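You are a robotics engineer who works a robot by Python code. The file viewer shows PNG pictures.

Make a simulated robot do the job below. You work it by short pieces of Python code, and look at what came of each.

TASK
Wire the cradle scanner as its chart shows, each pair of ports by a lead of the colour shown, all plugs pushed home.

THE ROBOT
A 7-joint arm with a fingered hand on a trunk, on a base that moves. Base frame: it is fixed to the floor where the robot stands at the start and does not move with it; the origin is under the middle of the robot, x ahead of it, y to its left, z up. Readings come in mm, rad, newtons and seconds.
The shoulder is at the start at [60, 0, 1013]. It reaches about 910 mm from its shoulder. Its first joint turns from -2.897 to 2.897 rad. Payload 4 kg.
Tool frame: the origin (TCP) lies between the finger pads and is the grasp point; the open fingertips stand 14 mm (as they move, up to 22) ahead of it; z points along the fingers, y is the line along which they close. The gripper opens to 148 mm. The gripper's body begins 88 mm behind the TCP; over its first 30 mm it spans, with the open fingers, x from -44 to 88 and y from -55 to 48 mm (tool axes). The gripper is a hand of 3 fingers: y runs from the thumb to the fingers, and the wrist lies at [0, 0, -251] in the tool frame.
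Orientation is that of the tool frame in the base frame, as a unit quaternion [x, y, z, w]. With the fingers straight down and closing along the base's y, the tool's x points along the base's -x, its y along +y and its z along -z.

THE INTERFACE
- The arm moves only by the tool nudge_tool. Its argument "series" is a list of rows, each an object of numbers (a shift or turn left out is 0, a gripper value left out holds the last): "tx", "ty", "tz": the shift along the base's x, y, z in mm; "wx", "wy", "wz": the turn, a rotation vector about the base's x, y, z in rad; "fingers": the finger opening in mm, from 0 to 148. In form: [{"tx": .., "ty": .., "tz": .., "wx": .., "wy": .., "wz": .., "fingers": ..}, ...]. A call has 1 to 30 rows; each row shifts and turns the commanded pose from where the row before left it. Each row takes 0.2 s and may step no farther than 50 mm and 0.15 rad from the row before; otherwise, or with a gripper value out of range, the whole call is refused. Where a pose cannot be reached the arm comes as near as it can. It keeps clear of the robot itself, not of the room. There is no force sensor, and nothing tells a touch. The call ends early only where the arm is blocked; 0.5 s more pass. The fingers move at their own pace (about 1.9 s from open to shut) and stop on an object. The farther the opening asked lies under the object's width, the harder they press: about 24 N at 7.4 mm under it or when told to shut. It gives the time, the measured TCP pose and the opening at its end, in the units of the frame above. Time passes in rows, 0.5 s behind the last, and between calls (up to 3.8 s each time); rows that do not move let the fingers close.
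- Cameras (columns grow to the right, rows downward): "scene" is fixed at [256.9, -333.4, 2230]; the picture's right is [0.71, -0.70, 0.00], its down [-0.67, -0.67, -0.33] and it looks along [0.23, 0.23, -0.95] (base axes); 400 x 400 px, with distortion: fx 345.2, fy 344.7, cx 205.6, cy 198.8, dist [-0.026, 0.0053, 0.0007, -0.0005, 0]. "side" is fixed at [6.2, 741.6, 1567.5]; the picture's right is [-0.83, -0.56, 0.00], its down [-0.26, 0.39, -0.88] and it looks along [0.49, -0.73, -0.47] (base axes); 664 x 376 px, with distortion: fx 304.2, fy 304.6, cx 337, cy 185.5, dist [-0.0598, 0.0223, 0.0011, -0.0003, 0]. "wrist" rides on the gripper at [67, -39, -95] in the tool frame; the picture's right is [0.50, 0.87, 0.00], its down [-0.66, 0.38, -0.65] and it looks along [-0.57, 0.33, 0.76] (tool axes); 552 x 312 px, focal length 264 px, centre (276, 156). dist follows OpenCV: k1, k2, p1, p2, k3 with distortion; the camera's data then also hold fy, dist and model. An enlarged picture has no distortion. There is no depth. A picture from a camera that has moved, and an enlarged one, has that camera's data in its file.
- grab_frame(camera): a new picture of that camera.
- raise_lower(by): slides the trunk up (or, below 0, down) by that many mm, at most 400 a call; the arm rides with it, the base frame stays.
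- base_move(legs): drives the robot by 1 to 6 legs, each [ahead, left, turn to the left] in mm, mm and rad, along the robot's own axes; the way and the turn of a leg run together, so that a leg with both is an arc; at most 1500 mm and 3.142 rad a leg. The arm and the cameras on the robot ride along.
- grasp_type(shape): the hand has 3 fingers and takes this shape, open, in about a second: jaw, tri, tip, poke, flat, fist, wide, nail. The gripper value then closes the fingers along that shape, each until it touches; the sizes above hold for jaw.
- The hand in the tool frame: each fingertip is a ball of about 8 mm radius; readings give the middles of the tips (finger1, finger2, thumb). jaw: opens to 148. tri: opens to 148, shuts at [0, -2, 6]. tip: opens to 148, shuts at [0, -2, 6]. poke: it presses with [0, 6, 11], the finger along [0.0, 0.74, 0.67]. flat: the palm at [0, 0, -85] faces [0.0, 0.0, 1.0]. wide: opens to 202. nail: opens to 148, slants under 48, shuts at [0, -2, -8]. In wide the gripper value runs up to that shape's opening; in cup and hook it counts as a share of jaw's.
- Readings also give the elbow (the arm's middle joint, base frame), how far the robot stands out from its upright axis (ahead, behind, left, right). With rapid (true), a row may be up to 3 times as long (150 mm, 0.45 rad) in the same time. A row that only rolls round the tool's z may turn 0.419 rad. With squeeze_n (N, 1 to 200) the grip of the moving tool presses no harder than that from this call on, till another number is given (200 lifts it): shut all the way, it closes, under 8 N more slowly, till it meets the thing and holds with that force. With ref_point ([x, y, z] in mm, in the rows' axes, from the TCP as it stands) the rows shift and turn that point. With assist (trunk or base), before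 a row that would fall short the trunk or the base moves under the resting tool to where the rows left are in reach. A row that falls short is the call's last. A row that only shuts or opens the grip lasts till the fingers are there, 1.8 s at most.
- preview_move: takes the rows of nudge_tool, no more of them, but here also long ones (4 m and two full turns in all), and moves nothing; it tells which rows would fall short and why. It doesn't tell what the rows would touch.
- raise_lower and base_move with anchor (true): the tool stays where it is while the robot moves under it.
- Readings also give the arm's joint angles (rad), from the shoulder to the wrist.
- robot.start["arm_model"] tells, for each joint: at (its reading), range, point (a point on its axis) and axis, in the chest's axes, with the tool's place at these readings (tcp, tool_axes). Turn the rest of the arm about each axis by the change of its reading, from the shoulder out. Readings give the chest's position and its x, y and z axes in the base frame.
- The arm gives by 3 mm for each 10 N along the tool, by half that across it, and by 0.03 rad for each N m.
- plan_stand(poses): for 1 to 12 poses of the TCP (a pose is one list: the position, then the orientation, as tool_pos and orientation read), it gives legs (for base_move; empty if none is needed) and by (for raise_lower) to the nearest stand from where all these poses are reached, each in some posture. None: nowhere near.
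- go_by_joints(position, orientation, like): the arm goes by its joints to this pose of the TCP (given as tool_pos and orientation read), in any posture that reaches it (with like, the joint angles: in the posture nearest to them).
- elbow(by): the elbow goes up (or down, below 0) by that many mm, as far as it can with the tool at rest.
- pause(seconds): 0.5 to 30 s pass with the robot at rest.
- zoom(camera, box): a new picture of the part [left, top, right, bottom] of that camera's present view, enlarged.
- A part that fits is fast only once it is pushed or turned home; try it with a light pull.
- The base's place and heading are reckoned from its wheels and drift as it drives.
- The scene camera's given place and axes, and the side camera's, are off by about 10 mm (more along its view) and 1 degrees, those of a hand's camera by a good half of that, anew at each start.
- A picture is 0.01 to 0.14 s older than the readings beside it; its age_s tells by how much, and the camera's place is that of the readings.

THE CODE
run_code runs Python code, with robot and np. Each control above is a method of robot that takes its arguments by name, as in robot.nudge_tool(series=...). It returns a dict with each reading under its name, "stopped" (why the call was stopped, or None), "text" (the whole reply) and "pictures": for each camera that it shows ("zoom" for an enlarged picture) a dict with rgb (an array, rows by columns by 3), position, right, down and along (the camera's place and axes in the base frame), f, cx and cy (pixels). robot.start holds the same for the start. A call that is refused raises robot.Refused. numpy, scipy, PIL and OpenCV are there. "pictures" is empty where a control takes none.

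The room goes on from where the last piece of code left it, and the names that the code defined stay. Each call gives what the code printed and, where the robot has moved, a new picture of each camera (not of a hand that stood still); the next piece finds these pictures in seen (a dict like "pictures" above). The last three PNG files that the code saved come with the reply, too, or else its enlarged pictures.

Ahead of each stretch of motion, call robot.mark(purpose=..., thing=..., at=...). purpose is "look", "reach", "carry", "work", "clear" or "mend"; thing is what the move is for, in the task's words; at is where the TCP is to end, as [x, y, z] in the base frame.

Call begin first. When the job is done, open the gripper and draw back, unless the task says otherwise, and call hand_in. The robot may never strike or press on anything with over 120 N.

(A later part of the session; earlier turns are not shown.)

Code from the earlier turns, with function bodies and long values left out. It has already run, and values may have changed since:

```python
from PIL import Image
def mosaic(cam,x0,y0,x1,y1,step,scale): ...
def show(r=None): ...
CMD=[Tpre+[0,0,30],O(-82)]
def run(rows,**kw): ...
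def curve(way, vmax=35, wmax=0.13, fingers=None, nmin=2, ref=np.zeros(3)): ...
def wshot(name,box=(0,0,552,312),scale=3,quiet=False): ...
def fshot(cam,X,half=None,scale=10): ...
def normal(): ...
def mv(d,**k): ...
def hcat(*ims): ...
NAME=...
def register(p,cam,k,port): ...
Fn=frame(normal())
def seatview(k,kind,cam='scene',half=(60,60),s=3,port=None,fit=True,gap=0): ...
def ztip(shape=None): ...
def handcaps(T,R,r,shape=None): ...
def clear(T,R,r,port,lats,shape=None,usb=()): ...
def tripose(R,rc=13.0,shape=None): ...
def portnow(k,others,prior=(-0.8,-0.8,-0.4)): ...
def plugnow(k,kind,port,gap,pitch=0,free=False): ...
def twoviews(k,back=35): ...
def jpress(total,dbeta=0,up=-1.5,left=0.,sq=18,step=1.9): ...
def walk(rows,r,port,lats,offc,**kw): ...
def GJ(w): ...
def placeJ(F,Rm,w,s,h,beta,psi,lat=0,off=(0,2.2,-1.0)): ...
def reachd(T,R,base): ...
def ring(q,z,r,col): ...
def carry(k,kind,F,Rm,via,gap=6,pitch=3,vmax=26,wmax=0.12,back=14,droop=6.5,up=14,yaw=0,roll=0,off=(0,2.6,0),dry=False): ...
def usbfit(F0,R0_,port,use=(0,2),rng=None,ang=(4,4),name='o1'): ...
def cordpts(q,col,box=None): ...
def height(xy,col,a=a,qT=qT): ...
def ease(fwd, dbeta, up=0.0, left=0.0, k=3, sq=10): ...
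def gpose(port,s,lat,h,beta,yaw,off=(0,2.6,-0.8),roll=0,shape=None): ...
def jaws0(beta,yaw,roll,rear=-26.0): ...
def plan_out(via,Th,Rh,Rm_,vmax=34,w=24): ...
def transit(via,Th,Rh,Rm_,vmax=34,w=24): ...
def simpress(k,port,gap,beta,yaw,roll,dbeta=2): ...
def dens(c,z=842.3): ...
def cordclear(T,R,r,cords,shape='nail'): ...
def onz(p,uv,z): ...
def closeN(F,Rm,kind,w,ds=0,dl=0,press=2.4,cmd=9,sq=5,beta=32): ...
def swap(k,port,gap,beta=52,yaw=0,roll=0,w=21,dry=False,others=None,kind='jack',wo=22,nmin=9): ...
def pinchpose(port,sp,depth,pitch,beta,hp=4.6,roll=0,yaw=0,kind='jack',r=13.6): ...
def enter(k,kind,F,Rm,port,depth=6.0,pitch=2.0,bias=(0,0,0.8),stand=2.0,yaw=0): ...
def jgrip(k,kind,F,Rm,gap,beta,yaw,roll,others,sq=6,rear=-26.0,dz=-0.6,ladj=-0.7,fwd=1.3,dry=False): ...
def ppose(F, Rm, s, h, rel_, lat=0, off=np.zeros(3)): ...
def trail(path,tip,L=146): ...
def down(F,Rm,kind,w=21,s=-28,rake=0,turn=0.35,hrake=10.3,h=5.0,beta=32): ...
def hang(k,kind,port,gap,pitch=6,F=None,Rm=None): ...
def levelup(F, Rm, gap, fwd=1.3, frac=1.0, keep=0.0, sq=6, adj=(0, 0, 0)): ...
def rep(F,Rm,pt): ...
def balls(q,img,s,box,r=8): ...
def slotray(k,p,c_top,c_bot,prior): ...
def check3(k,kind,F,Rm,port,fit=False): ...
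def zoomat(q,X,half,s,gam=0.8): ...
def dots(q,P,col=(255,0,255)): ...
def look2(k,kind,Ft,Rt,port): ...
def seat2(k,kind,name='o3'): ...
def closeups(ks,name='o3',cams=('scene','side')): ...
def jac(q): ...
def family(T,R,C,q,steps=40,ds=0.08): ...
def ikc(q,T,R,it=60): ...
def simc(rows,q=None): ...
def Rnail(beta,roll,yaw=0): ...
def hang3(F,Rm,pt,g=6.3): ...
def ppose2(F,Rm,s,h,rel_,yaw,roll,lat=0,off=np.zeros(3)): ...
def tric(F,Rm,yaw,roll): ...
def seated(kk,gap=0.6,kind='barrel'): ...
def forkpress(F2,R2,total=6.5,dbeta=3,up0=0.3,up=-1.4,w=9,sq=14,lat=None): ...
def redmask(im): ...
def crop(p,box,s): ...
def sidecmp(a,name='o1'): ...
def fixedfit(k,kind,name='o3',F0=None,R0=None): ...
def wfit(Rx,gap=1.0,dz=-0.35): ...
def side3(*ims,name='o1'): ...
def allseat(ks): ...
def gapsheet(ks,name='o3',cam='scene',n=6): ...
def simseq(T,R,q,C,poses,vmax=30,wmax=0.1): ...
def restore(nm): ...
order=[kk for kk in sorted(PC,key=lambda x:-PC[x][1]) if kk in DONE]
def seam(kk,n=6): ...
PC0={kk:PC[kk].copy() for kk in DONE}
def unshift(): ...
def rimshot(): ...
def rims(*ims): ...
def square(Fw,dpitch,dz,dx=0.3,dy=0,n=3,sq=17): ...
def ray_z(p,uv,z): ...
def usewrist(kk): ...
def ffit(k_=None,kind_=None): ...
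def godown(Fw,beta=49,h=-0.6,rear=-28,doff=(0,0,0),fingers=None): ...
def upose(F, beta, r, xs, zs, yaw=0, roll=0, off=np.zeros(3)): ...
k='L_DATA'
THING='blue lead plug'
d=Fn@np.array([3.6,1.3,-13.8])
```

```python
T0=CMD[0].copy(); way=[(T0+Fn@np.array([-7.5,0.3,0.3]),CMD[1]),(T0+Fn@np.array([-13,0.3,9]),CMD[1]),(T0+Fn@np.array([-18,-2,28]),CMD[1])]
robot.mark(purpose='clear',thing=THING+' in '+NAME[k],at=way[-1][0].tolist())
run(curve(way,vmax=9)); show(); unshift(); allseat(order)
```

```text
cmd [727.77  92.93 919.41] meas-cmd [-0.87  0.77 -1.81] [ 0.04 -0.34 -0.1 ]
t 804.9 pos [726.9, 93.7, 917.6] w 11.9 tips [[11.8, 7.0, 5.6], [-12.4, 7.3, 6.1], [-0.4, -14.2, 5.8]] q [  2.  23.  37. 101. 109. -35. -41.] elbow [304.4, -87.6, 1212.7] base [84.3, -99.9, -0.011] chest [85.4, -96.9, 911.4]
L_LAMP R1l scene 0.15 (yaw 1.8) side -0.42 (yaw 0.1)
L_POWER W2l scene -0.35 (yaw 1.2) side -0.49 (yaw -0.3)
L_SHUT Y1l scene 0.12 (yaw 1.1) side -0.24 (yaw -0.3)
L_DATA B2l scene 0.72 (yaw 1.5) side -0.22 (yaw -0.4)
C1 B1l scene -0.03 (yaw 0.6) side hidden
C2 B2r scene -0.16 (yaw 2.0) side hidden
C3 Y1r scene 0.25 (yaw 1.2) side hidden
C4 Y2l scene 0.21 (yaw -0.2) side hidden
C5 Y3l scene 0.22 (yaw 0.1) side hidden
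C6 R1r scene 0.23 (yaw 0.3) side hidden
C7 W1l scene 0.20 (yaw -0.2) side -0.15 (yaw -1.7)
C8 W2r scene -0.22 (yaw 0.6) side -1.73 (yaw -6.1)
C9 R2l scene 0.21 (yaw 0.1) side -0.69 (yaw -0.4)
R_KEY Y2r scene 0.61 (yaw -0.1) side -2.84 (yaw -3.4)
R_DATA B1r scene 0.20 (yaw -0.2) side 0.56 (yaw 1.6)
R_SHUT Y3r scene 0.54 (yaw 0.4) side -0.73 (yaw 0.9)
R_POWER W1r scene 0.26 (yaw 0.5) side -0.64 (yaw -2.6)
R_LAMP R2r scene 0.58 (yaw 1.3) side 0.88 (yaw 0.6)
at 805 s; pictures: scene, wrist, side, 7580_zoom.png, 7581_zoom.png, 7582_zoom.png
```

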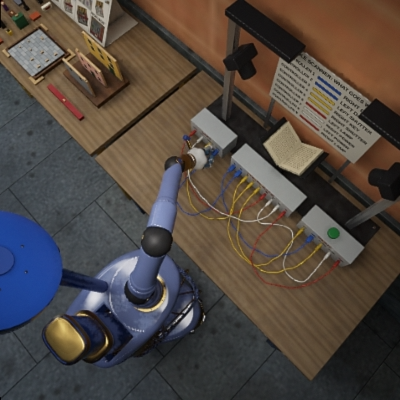

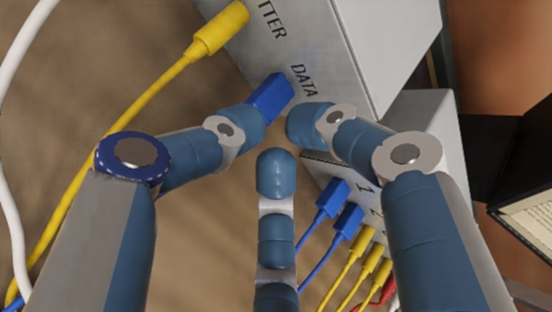

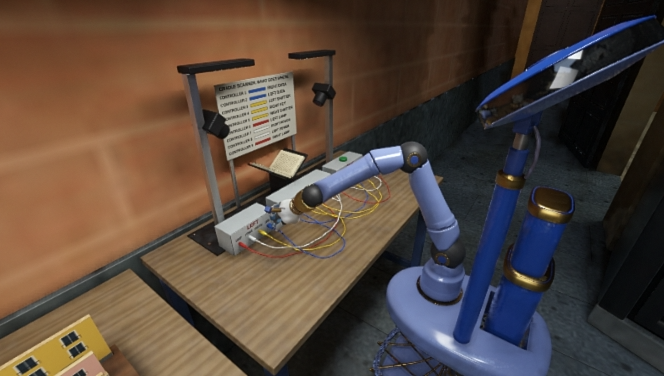

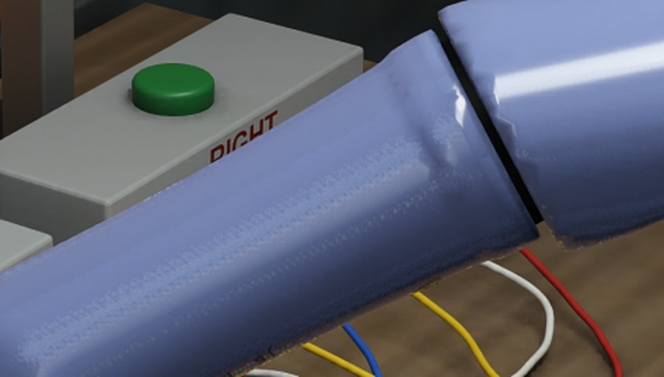

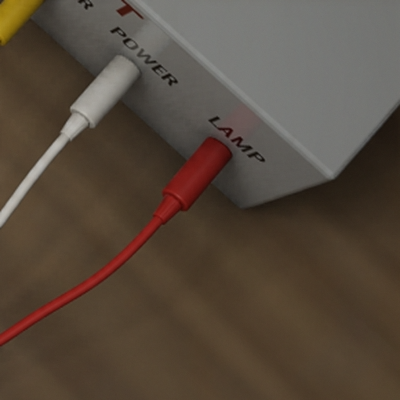

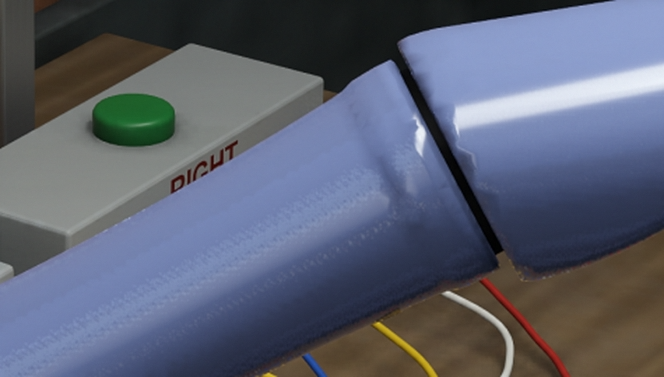

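```python
T0=CMD[0].copy(); way=[(T0+np.array([-45,0,50.]),CMD[1]),(np.array([520.,110,1060]),CMD[1])]
rows=curve(way,vmax=38); rows[2]['fingers']=148
print(len(rows)); print(simc(rows).round(0)); t=robot.preview_move(series=rows)['text']; print(t)
if 'every row' in t:
    robot.mark(purpose='clear',thing='the wired cradle scanner',at=way[-1][0].tolist())
    run(rows,squeeze_n=200); show()
```

```text
8
[[   4.   20.   39.  101.  113.  -36.  -44.    0.  289.  -84. 1218.]
 [   7.   15.   42.  103.  120.  -37.  -48.    0.  259.  -86. 1230.]
 [   9.    9.   44.  105.  127.  -37.  -53.    0.  226.  -84. 1240.]
 [  11.    3.   46.  107.  135.  -38.  -58.    0.  190.  -79. 1247.]
 [  12.   -4.   47.  109.  144.  -39.  -63.    0.  152.  -71. 1249.]
 [  11.  -11.   45.  110.  152.  -41.  -68.    0.  114.  -64. 1247.]
 [   8.  -17.   43.  112.  158.  -44.  -71.    0.   78.  -62. 1242.]
 [   7.  -20.   42.  112.  160.  -45.  -72.    0.   62.  -63. 1238.]]
every row is in reach
fingertips at the last pose, as now bent (base frame): [[534.0, 110.0, 1063.0], [520.0, 99.0, 1047.0], [520.0, 123.0, 1047.0]]
cmd [ 520.  110. 1060.] meas-cmd [ 0.7  2.1 -4.7] [ 0.06 -0.48 -0.07]
t 806.9 pos [520.7, 112.1, 1055.3] w 145.7 tips [[70.9, 40.9, 6.0], [-71.2, 40.9, 5.8], [0.2, -82.4, 6.2]] q [ -3. -17.  36. 113. 152. -46. -65.] elbow [76.6, -81.2, 1243.0] base [84.3, -99.9, -0.011] chest [85.4, -97.0, 911.1]
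at 807 s; pictures: scene, wrist, side
```

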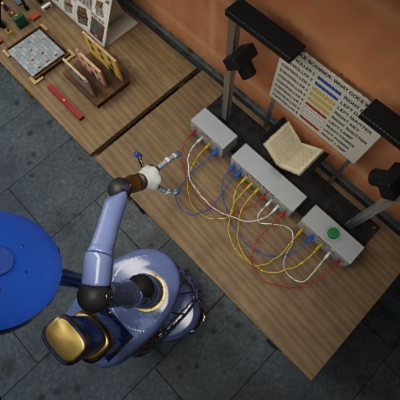

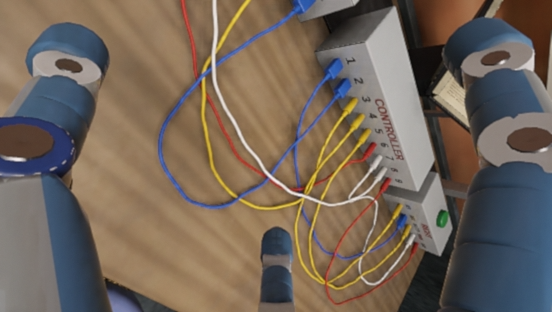

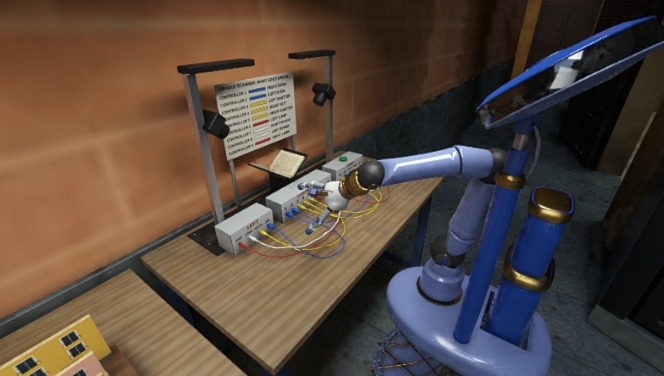

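```python
allseat(order)
p1=mosaic('scene',165,110,365,310,(50,50),6); Image.fromarray(np.ascontiguousarray(p1['rgb'])).save('f1.png')
r=robot.zoom(camera='side',box=[205,70,305,165]); Image.fromarray(r['pictures']['zoom']['rgb']).save('f2.png')
print(p1['rgb'].shape)
```

```text
L_LAMP R1l scene 0.22 (yaw 1.8) side -0.35 (yaw 0.2)
L_POWER W2l scene -0.36 (yaw 1.1) side -0.50 (yaw -0.3)
L_SHUT Y1l scene 0.11 (yaw 0.9) side -0.15 (yaw -0.1)
L_DATA B2l scene 0.17 (yaw -0.0) side -0.10 (yaw 0.4)
C1 B1l scene 0.00 (yaw 0.6) side hidden
C2 B2r scene -0.16 (yaw 2.0) side hidden
C3 Y1r scene 0.25 (yaw 1.2) side hidden
C4 Y2l scene 0.21 (yaw -0.2) side hidden
C5 Y3l scene 0.21 (yaw 0.1) side hidden
C6 R1r scene 0.24 (yaw 0.3) side hidden
C7 W1l scene 0.23 (yaw -0.2) side 3.25 (yaw 3.1)
C8 W2r scene -0.23 (yaw 0.6) side 3.12 (yaw 1.5)
C9 R2l scene 0.24 (yaw 0.0) side 0.62 (yaw -1.0)
R_KEY Y2r scene 0.62 (yaw -0.2) side 0.52 (yaw -0.6)
R_DATA B1r scene 0.25 (yaw -0.2) side 0.31 (yaw 2.8)
R_SHUT Y3r scene 0.57 (yaw 0.4) side 0.32 (yaw -0.3)
R_POWER W1r scene 0.24 (yaw 0.4) side 0.01 (yaw -1.0)
R_LAMP R2r scene 0.61 (yaw 1.3) side -0.15 (yaw 1.9)
(1200, 1200, 3)
at 807 s; pictures: f1.png, f2.png
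```

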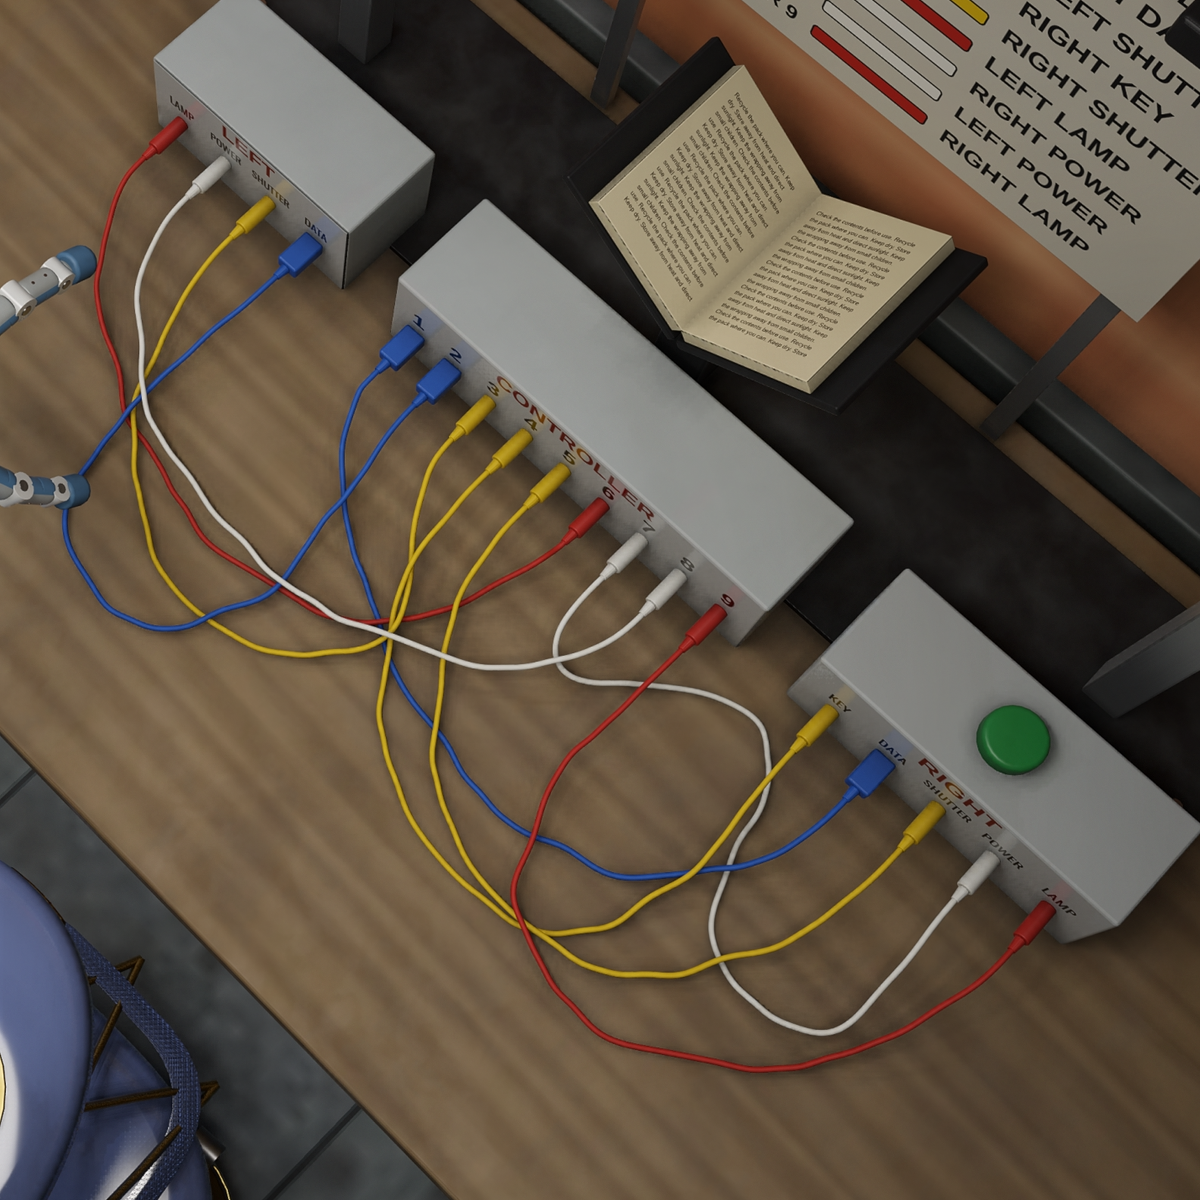

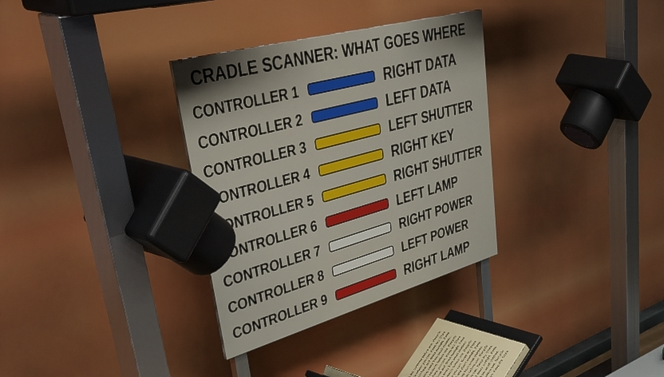

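```python
a=mosaic('scene',220,195,244,227,(12,16),24)['rgb']; b=mosaic('scene',236,250,268,274,(16,12),24)['rgb']
Image.fromarray(np.ascontiguousarray(hcat(a,b))).save('f1.png')
c=mosaic('wrist',280,160,340,230,(30,35),10)['rgb']; d=mosaic('wrist',290,235,360,305,(35,35),10)['rgb']
Image.fromarray(np.ascontiguousarray(hcat(c,d))).save('f2.png')
gapsheet(order,name='f3')
```

```text
at 807 s; pictures: f1.png, f2.png, f3.png
```

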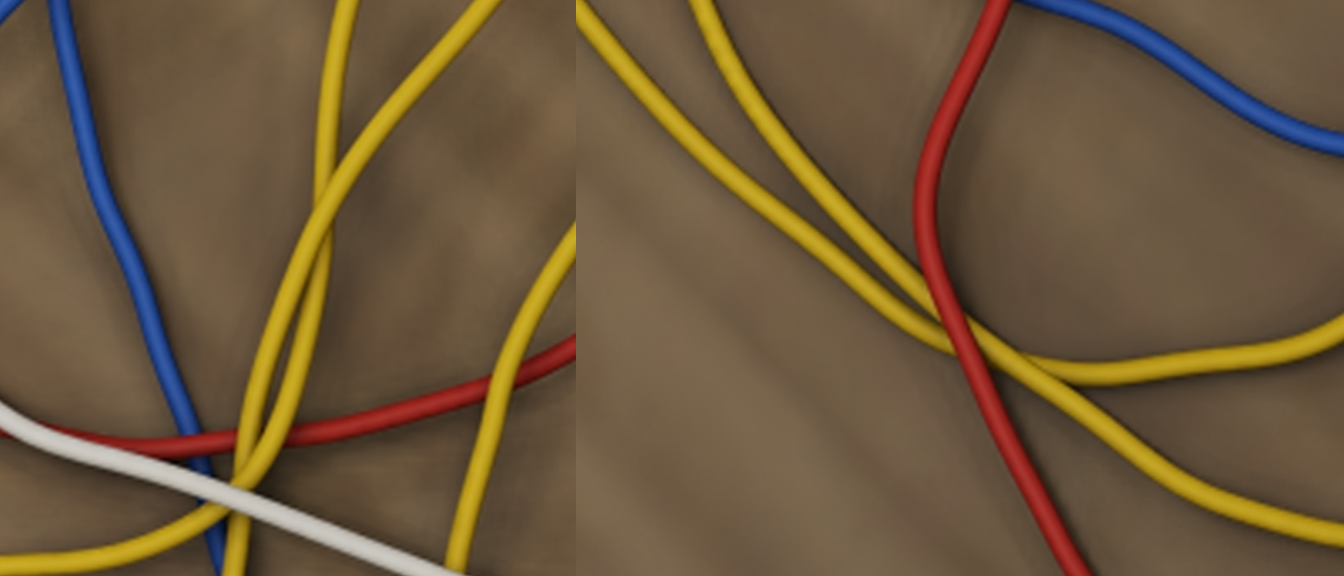

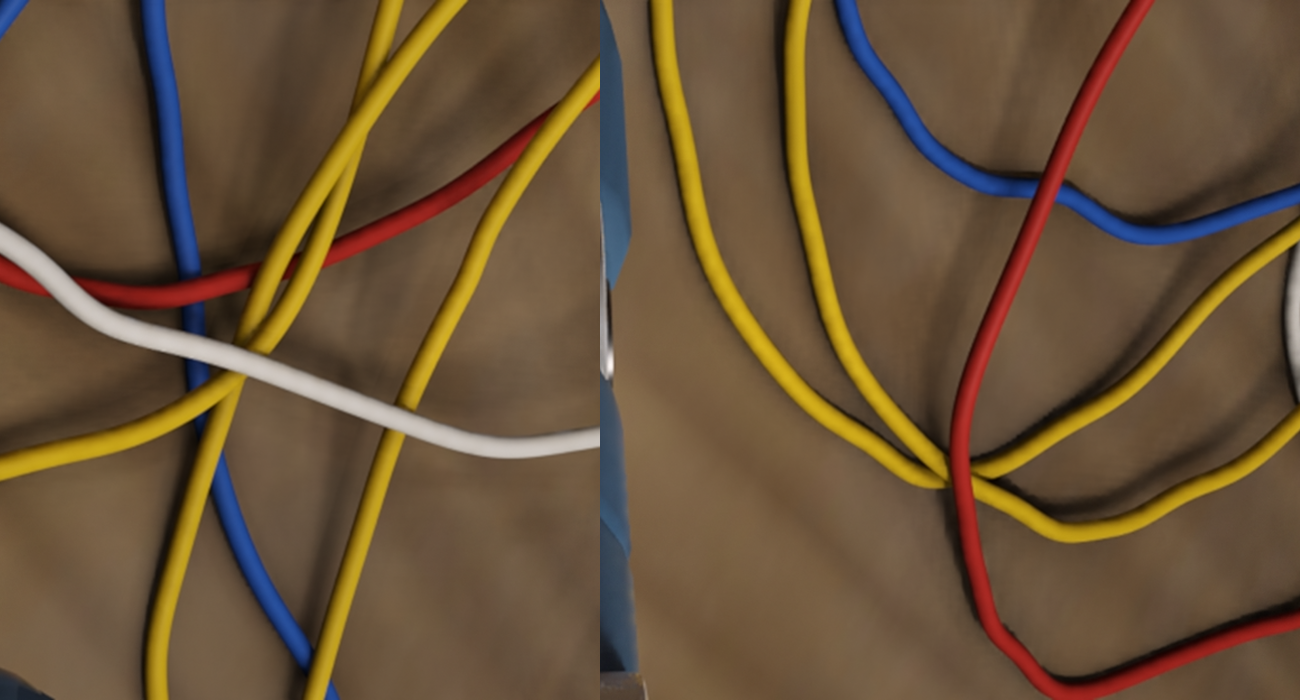

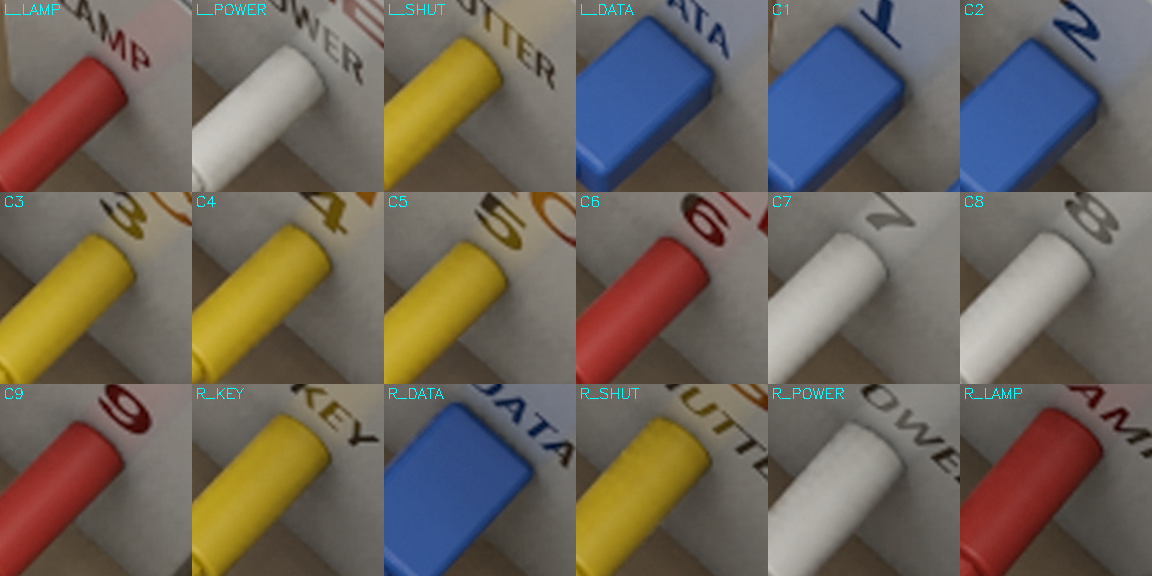

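Request:
hand_in()

```text
Handed in.
```

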